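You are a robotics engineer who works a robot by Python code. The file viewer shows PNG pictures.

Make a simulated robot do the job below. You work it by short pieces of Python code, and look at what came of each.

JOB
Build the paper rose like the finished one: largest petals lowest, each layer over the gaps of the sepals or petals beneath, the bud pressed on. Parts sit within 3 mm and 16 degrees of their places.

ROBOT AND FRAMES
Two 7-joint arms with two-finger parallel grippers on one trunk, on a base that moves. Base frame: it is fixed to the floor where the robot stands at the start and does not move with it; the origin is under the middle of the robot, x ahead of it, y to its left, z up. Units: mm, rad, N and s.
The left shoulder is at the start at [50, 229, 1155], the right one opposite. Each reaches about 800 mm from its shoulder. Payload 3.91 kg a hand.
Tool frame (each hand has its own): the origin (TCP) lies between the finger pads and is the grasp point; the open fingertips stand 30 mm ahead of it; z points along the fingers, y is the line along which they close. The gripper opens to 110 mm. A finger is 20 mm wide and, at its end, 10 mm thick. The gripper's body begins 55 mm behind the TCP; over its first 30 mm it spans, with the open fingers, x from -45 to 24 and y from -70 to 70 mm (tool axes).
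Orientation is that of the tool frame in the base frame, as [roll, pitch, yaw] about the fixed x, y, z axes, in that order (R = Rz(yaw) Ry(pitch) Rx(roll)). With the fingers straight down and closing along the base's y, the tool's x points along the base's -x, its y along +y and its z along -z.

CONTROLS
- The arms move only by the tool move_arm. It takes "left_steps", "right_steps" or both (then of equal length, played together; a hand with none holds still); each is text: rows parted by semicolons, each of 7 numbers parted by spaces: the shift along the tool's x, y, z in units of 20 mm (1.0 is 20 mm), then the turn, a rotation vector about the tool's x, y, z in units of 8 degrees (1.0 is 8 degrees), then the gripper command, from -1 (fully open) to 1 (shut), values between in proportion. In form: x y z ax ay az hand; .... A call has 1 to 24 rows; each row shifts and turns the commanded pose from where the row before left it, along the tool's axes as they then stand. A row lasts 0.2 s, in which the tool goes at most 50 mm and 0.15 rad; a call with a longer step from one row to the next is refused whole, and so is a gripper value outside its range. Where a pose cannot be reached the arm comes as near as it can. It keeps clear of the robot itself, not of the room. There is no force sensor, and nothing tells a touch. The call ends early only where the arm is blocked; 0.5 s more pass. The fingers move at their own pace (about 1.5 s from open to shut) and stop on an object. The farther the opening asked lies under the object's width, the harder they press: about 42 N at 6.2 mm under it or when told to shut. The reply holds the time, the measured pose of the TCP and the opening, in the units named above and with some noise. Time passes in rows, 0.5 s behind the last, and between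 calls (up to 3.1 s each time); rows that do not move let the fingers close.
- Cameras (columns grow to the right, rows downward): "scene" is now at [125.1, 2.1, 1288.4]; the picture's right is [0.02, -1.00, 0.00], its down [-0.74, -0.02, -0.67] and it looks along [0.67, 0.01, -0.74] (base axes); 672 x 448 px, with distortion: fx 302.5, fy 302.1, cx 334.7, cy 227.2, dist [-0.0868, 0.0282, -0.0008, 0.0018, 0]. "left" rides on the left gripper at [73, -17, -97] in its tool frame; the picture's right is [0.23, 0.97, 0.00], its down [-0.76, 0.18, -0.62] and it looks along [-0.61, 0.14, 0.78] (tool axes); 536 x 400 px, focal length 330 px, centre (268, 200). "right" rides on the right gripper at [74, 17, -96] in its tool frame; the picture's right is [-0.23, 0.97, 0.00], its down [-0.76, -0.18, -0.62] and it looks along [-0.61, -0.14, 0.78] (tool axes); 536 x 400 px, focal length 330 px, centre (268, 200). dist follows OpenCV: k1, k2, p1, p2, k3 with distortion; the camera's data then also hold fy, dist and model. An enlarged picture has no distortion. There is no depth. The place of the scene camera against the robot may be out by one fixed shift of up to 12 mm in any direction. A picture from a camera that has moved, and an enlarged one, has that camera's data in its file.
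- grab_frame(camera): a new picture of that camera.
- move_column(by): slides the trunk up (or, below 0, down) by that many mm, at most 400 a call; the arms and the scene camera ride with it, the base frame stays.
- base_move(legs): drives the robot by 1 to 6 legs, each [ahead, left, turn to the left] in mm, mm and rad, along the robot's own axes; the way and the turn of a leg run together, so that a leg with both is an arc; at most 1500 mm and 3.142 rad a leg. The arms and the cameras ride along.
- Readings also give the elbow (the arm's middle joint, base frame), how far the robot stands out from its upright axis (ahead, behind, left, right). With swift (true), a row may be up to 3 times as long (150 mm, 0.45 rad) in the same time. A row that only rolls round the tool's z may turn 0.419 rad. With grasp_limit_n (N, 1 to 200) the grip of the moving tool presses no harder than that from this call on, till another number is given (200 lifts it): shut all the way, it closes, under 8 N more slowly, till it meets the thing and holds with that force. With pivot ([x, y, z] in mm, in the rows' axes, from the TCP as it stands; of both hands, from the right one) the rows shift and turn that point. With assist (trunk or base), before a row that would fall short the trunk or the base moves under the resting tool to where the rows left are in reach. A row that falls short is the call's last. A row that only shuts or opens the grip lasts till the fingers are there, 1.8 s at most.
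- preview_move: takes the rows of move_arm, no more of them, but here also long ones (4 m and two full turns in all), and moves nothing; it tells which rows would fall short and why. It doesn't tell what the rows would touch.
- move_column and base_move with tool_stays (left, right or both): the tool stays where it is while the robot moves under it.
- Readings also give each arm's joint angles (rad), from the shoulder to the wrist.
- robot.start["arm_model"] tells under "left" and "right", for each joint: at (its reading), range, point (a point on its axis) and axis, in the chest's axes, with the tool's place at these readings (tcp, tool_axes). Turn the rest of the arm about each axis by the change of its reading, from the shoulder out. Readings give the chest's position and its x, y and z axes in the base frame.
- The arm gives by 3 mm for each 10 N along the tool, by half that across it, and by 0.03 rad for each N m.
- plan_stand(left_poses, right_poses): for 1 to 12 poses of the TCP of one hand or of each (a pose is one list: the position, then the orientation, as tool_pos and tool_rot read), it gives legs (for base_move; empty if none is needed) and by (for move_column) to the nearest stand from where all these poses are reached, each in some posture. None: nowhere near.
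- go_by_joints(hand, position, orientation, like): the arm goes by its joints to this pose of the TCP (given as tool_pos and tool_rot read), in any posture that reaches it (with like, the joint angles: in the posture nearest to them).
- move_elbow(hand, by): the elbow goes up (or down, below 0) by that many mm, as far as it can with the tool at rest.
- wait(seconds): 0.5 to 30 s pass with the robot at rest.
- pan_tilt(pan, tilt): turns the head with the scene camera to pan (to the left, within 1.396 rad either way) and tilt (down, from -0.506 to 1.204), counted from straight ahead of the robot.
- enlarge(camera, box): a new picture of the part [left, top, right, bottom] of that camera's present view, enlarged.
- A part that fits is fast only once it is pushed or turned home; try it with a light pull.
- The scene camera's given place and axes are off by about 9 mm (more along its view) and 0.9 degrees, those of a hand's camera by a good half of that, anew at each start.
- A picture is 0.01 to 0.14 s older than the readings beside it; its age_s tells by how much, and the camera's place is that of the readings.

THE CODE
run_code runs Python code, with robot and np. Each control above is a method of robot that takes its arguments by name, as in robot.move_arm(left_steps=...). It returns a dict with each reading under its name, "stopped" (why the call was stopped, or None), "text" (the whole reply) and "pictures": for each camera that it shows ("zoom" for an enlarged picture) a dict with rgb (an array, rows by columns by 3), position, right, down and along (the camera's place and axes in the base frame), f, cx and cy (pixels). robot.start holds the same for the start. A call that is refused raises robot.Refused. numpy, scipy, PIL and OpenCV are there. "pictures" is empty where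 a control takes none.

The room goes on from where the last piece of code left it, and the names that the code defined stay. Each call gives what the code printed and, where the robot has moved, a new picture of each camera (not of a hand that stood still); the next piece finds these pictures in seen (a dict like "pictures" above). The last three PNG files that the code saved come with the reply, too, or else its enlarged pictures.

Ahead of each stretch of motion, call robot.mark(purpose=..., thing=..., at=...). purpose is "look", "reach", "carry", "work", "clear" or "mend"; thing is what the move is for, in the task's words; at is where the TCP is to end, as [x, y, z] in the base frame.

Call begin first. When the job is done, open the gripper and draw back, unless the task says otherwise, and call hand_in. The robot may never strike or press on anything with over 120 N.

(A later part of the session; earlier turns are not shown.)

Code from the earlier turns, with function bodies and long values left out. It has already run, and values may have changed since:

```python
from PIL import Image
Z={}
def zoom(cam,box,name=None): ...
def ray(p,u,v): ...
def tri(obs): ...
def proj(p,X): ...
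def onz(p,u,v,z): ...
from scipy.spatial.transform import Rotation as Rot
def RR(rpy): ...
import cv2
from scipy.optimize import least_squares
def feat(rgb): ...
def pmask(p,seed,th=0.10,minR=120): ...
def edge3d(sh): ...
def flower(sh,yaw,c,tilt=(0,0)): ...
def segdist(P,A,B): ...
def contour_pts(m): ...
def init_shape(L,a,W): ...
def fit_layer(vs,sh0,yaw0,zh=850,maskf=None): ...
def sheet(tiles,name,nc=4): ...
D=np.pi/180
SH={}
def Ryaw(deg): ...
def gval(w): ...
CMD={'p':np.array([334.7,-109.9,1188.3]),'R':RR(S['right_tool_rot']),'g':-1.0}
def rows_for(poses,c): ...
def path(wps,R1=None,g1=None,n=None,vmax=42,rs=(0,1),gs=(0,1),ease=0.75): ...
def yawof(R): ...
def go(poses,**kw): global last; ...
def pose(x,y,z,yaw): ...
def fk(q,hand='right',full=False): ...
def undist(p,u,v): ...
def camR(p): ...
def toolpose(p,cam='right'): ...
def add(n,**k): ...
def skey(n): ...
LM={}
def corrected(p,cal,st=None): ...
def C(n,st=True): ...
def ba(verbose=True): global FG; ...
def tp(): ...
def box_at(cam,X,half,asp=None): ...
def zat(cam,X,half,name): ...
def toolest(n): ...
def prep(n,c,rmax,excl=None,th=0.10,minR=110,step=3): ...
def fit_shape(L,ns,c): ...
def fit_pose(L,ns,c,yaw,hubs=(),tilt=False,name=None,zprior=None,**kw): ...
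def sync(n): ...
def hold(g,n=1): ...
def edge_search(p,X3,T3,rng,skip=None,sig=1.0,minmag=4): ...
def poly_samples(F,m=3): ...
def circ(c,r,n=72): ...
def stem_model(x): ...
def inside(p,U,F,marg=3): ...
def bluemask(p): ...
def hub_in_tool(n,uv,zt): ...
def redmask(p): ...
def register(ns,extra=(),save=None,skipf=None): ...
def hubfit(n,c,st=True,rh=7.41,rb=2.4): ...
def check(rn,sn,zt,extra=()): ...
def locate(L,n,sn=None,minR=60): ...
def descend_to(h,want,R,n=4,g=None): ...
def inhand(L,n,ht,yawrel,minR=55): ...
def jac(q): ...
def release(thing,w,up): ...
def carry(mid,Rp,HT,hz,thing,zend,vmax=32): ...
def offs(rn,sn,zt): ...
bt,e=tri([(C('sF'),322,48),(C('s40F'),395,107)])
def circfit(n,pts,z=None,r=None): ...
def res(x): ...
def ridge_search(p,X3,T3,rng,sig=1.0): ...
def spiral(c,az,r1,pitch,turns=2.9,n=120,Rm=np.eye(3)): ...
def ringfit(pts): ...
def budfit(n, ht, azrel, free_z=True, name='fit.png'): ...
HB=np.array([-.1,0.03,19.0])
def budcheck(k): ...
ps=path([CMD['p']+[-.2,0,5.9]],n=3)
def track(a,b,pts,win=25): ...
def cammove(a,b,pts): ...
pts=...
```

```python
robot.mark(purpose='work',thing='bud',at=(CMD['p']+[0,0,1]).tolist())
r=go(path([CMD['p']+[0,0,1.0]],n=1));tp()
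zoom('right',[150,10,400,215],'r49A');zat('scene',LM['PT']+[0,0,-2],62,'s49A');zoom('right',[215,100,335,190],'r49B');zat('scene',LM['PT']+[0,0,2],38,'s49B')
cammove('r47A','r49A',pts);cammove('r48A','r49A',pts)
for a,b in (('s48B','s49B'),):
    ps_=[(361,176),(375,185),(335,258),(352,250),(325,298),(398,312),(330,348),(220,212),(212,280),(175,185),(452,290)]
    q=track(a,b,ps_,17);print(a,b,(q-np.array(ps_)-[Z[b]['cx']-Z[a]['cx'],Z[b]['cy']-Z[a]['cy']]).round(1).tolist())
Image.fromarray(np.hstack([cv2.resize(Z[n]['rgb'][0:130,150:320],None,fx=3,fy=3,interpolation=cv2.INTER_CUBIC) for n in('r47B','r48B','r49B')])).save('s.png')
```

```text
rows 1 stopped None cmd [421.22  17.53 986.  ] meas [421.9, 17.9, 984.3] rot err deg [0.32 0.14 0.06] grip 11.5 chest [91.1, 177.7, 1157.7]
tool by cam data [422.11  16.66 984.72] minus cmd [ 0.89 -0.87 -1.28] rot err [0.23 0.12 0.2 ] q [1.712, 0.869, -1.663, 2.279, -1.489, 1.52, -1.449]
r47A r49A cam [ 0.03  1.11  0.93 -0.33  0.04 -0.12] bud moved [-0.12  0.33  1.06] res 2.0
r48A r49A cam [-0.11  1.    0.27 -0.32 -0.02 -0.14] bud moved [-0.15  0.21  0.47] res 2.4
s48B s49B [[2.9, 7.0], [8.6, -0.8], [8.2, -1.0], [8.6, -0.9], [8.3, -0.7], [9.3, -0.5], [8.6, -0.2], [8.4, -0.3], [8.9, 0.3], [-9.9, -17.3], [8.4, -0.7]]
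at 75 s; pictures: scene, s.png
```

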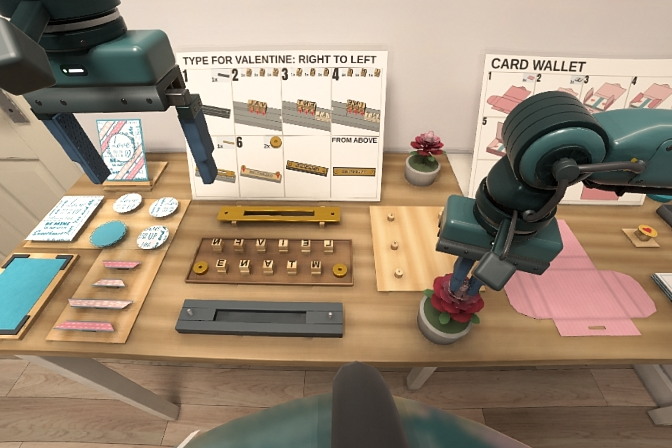

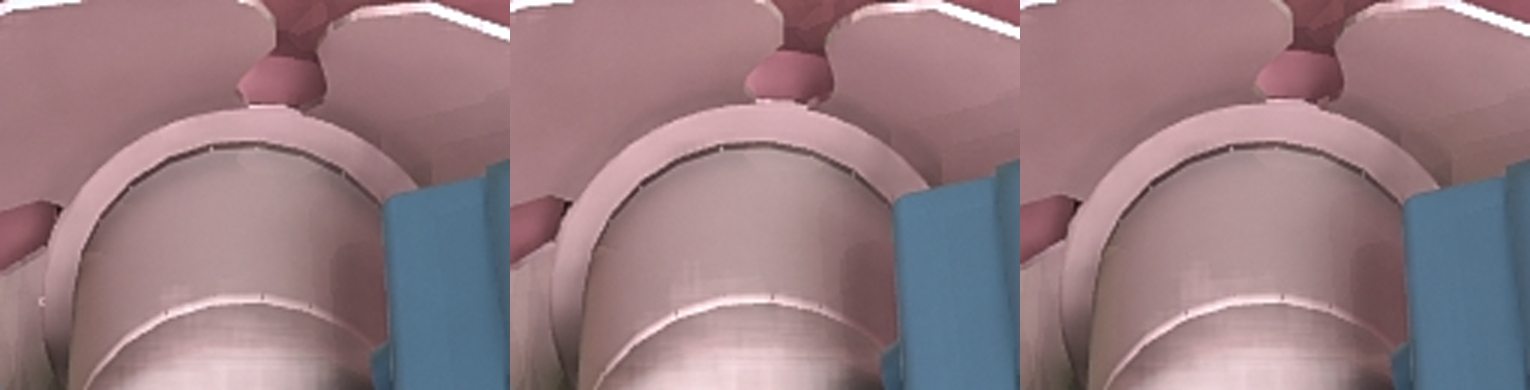

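```python
robot.mark(purpose='clear',thing='bud',at=[415,-55,1075])
q=CMD['p']+[0,0,-2.2];Rc=CMD['R']
r=go([(q,Rc,CMD['g']),(q,Rc,CMD['g']),(q,Rc,gval(34))])
ps=path([q+[0,0,15],q+[0,0,32],[415,-55,1075]],None,-1.0,vmax=28,gs=(0.1,.9))
r=go(ps);tp()
zat('scene',LM['PT']+[0,0,-15],62,'s50A');zat('right',LM['PT']+[0,0,-15],85,'r50A');zat('scene',LM['PT']+[0,0,-5],42,'s50B')
```

```text
rows 3 stopped None cmd [421.22  17.53 983.8 ] meas [421.7, 17.8, 984.0] rot err deg [ 0.25 -0.08  0.06] grip 34.5 chest [90.9, 177.9, 1157.8]
rows 7 stopped None cmd [ 415.  -55. 1075.] meas [415.9, -54.6, 1074.4] rot err deg [ 0.36 -0.11  0.06] grip 110.0 chest [90.2, 178.0, 1156.1]
tool by cam data [ 416.41  -54.63 1075.04] minus cmd [1.41 0.37 0.04] rot err [ 0.37 -0.07  0.18] q [1.897, 1.108, -1.518, 2.253, -1.237, 1.737, -1.674]
at 78 s; pictures: scene, right, 329_zoom.png, 331_zoom.png, 333_zoom.png
```

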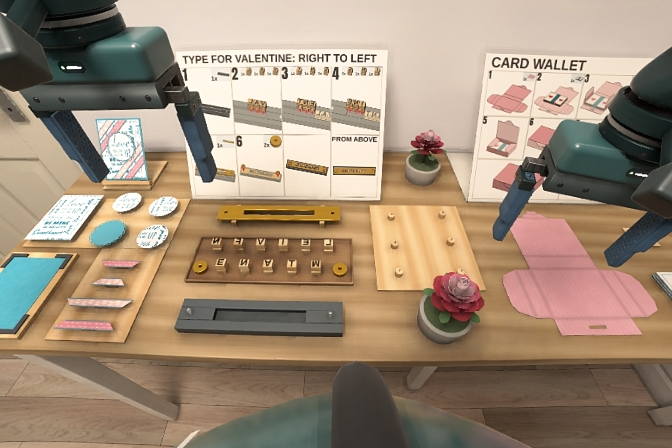

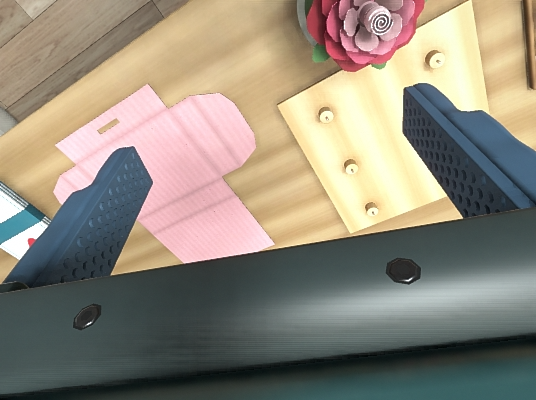

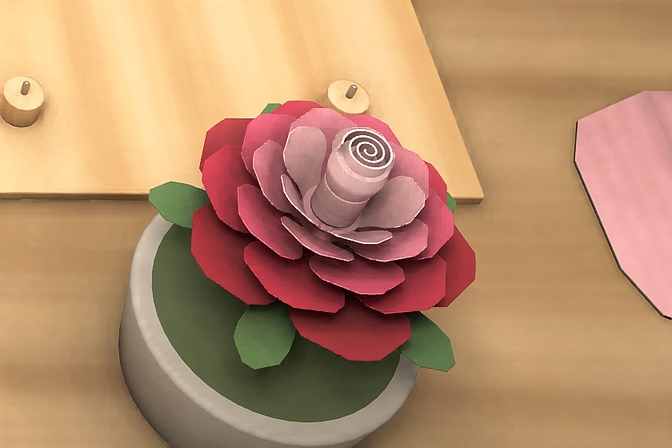

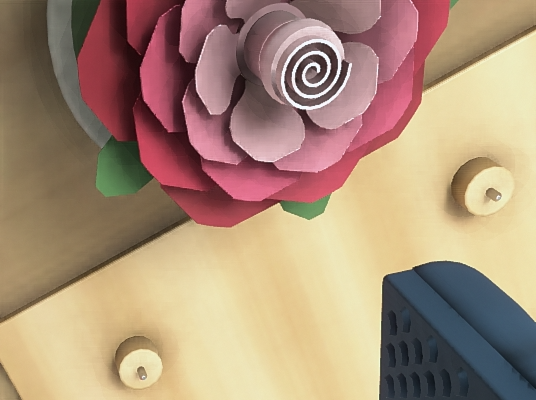

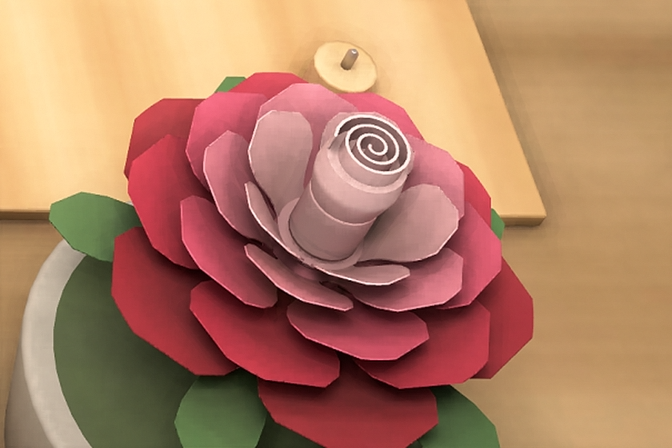

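```python
register(['s50A']);register(['r50A'])
def overlay(n,base,yaw0):
    p=C(n);im=cv2.resize(p['rgb'],None,fx=1.4,fy=1.4,interpolation=cv2.INTER_CUBIC)
    cols=[(255,255,0),(0,255,255),(0,0,255),(0,255,0),(255,255,255)]
    for k in range(1,6):
        sh=SH['L%d'%k].copy()
        if k==1: sh[2]+=1.3
        F=flower(sh,(yaw0+36*(k%2))*D,base+[0,0,3.5*k])
        for f in F: cv2.polylines(im,[((proj(p,f[6:12])*1.4+.2)*16).astype(np.int32)],False,cols[k-1],1,cv2.LINE_AA,4)
    cv2.polylines(im,[((proj(p,circ(base+[0,0,46],5.8,36)[0])*1.4+.2)*16).astype(np.int32)],True,(0,0,255),1,cv2.LINE_AA,4)
    return im
Image.fromarray(np.hstack([overlay('s50B',LM['SH'],0),overlay('s40F',bt-[0,0,46],42)])).save('s.png')
print('bud top',tri([(C('s50B'),374,145),(C('r50A'),312,71)]),'pin',LM['PT'])
```

```text
['s50A'] st [-0.53  0.7   0.19  0.02  0.06  0.  ] n 103 med 0.15
['r50A'] st [ 0.11  0.28 -0.48  0.03 -0.   -0.04] n 30 med 0.2
bud top (array([422.2,  17.6, 964. ]), [0.1, 0.1]) pin [422.12  17.73 947.13]
at 78 s; pictures: s.png
```

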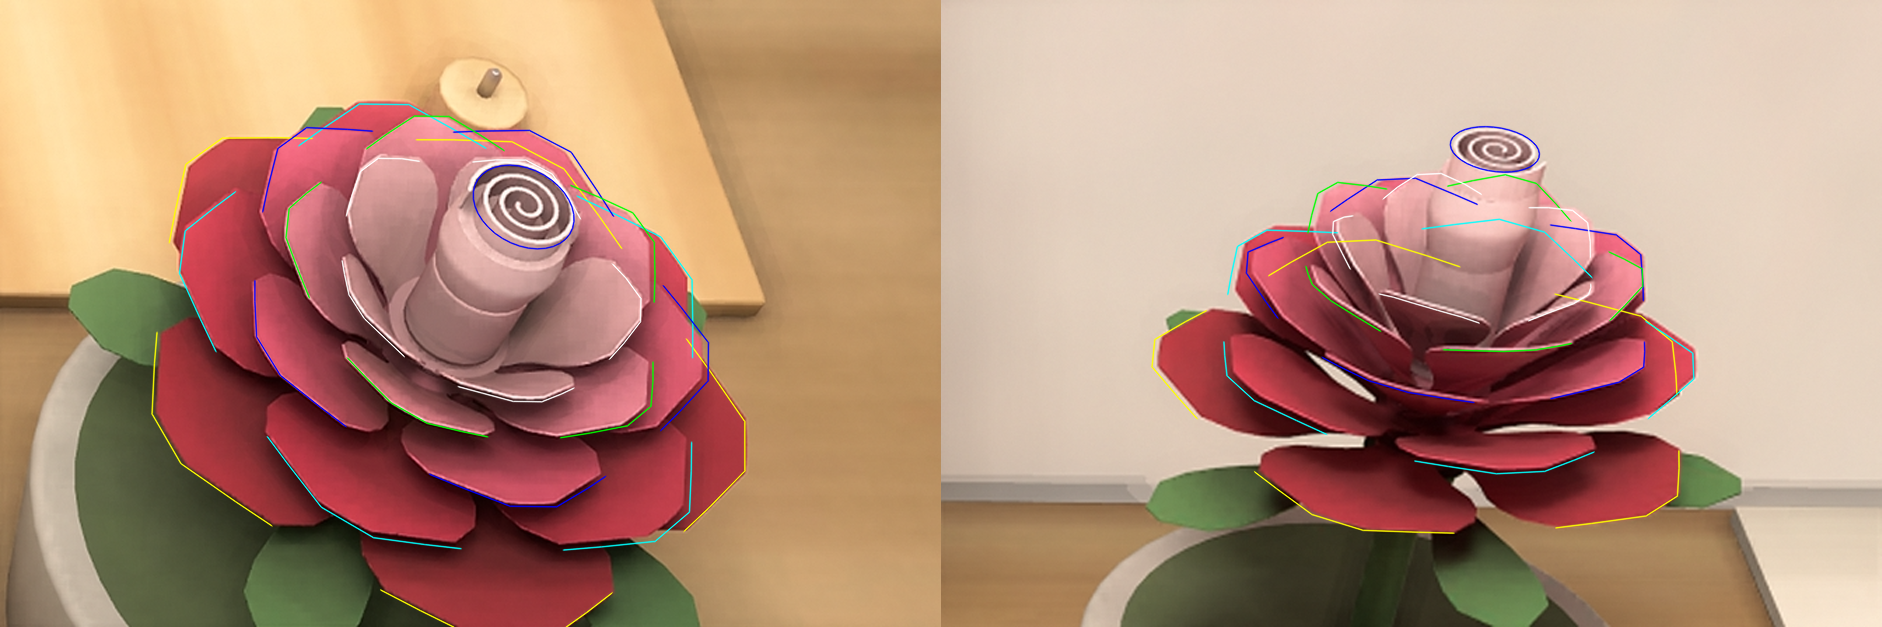

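Request:
hand_in()

```text
Handed in.
```

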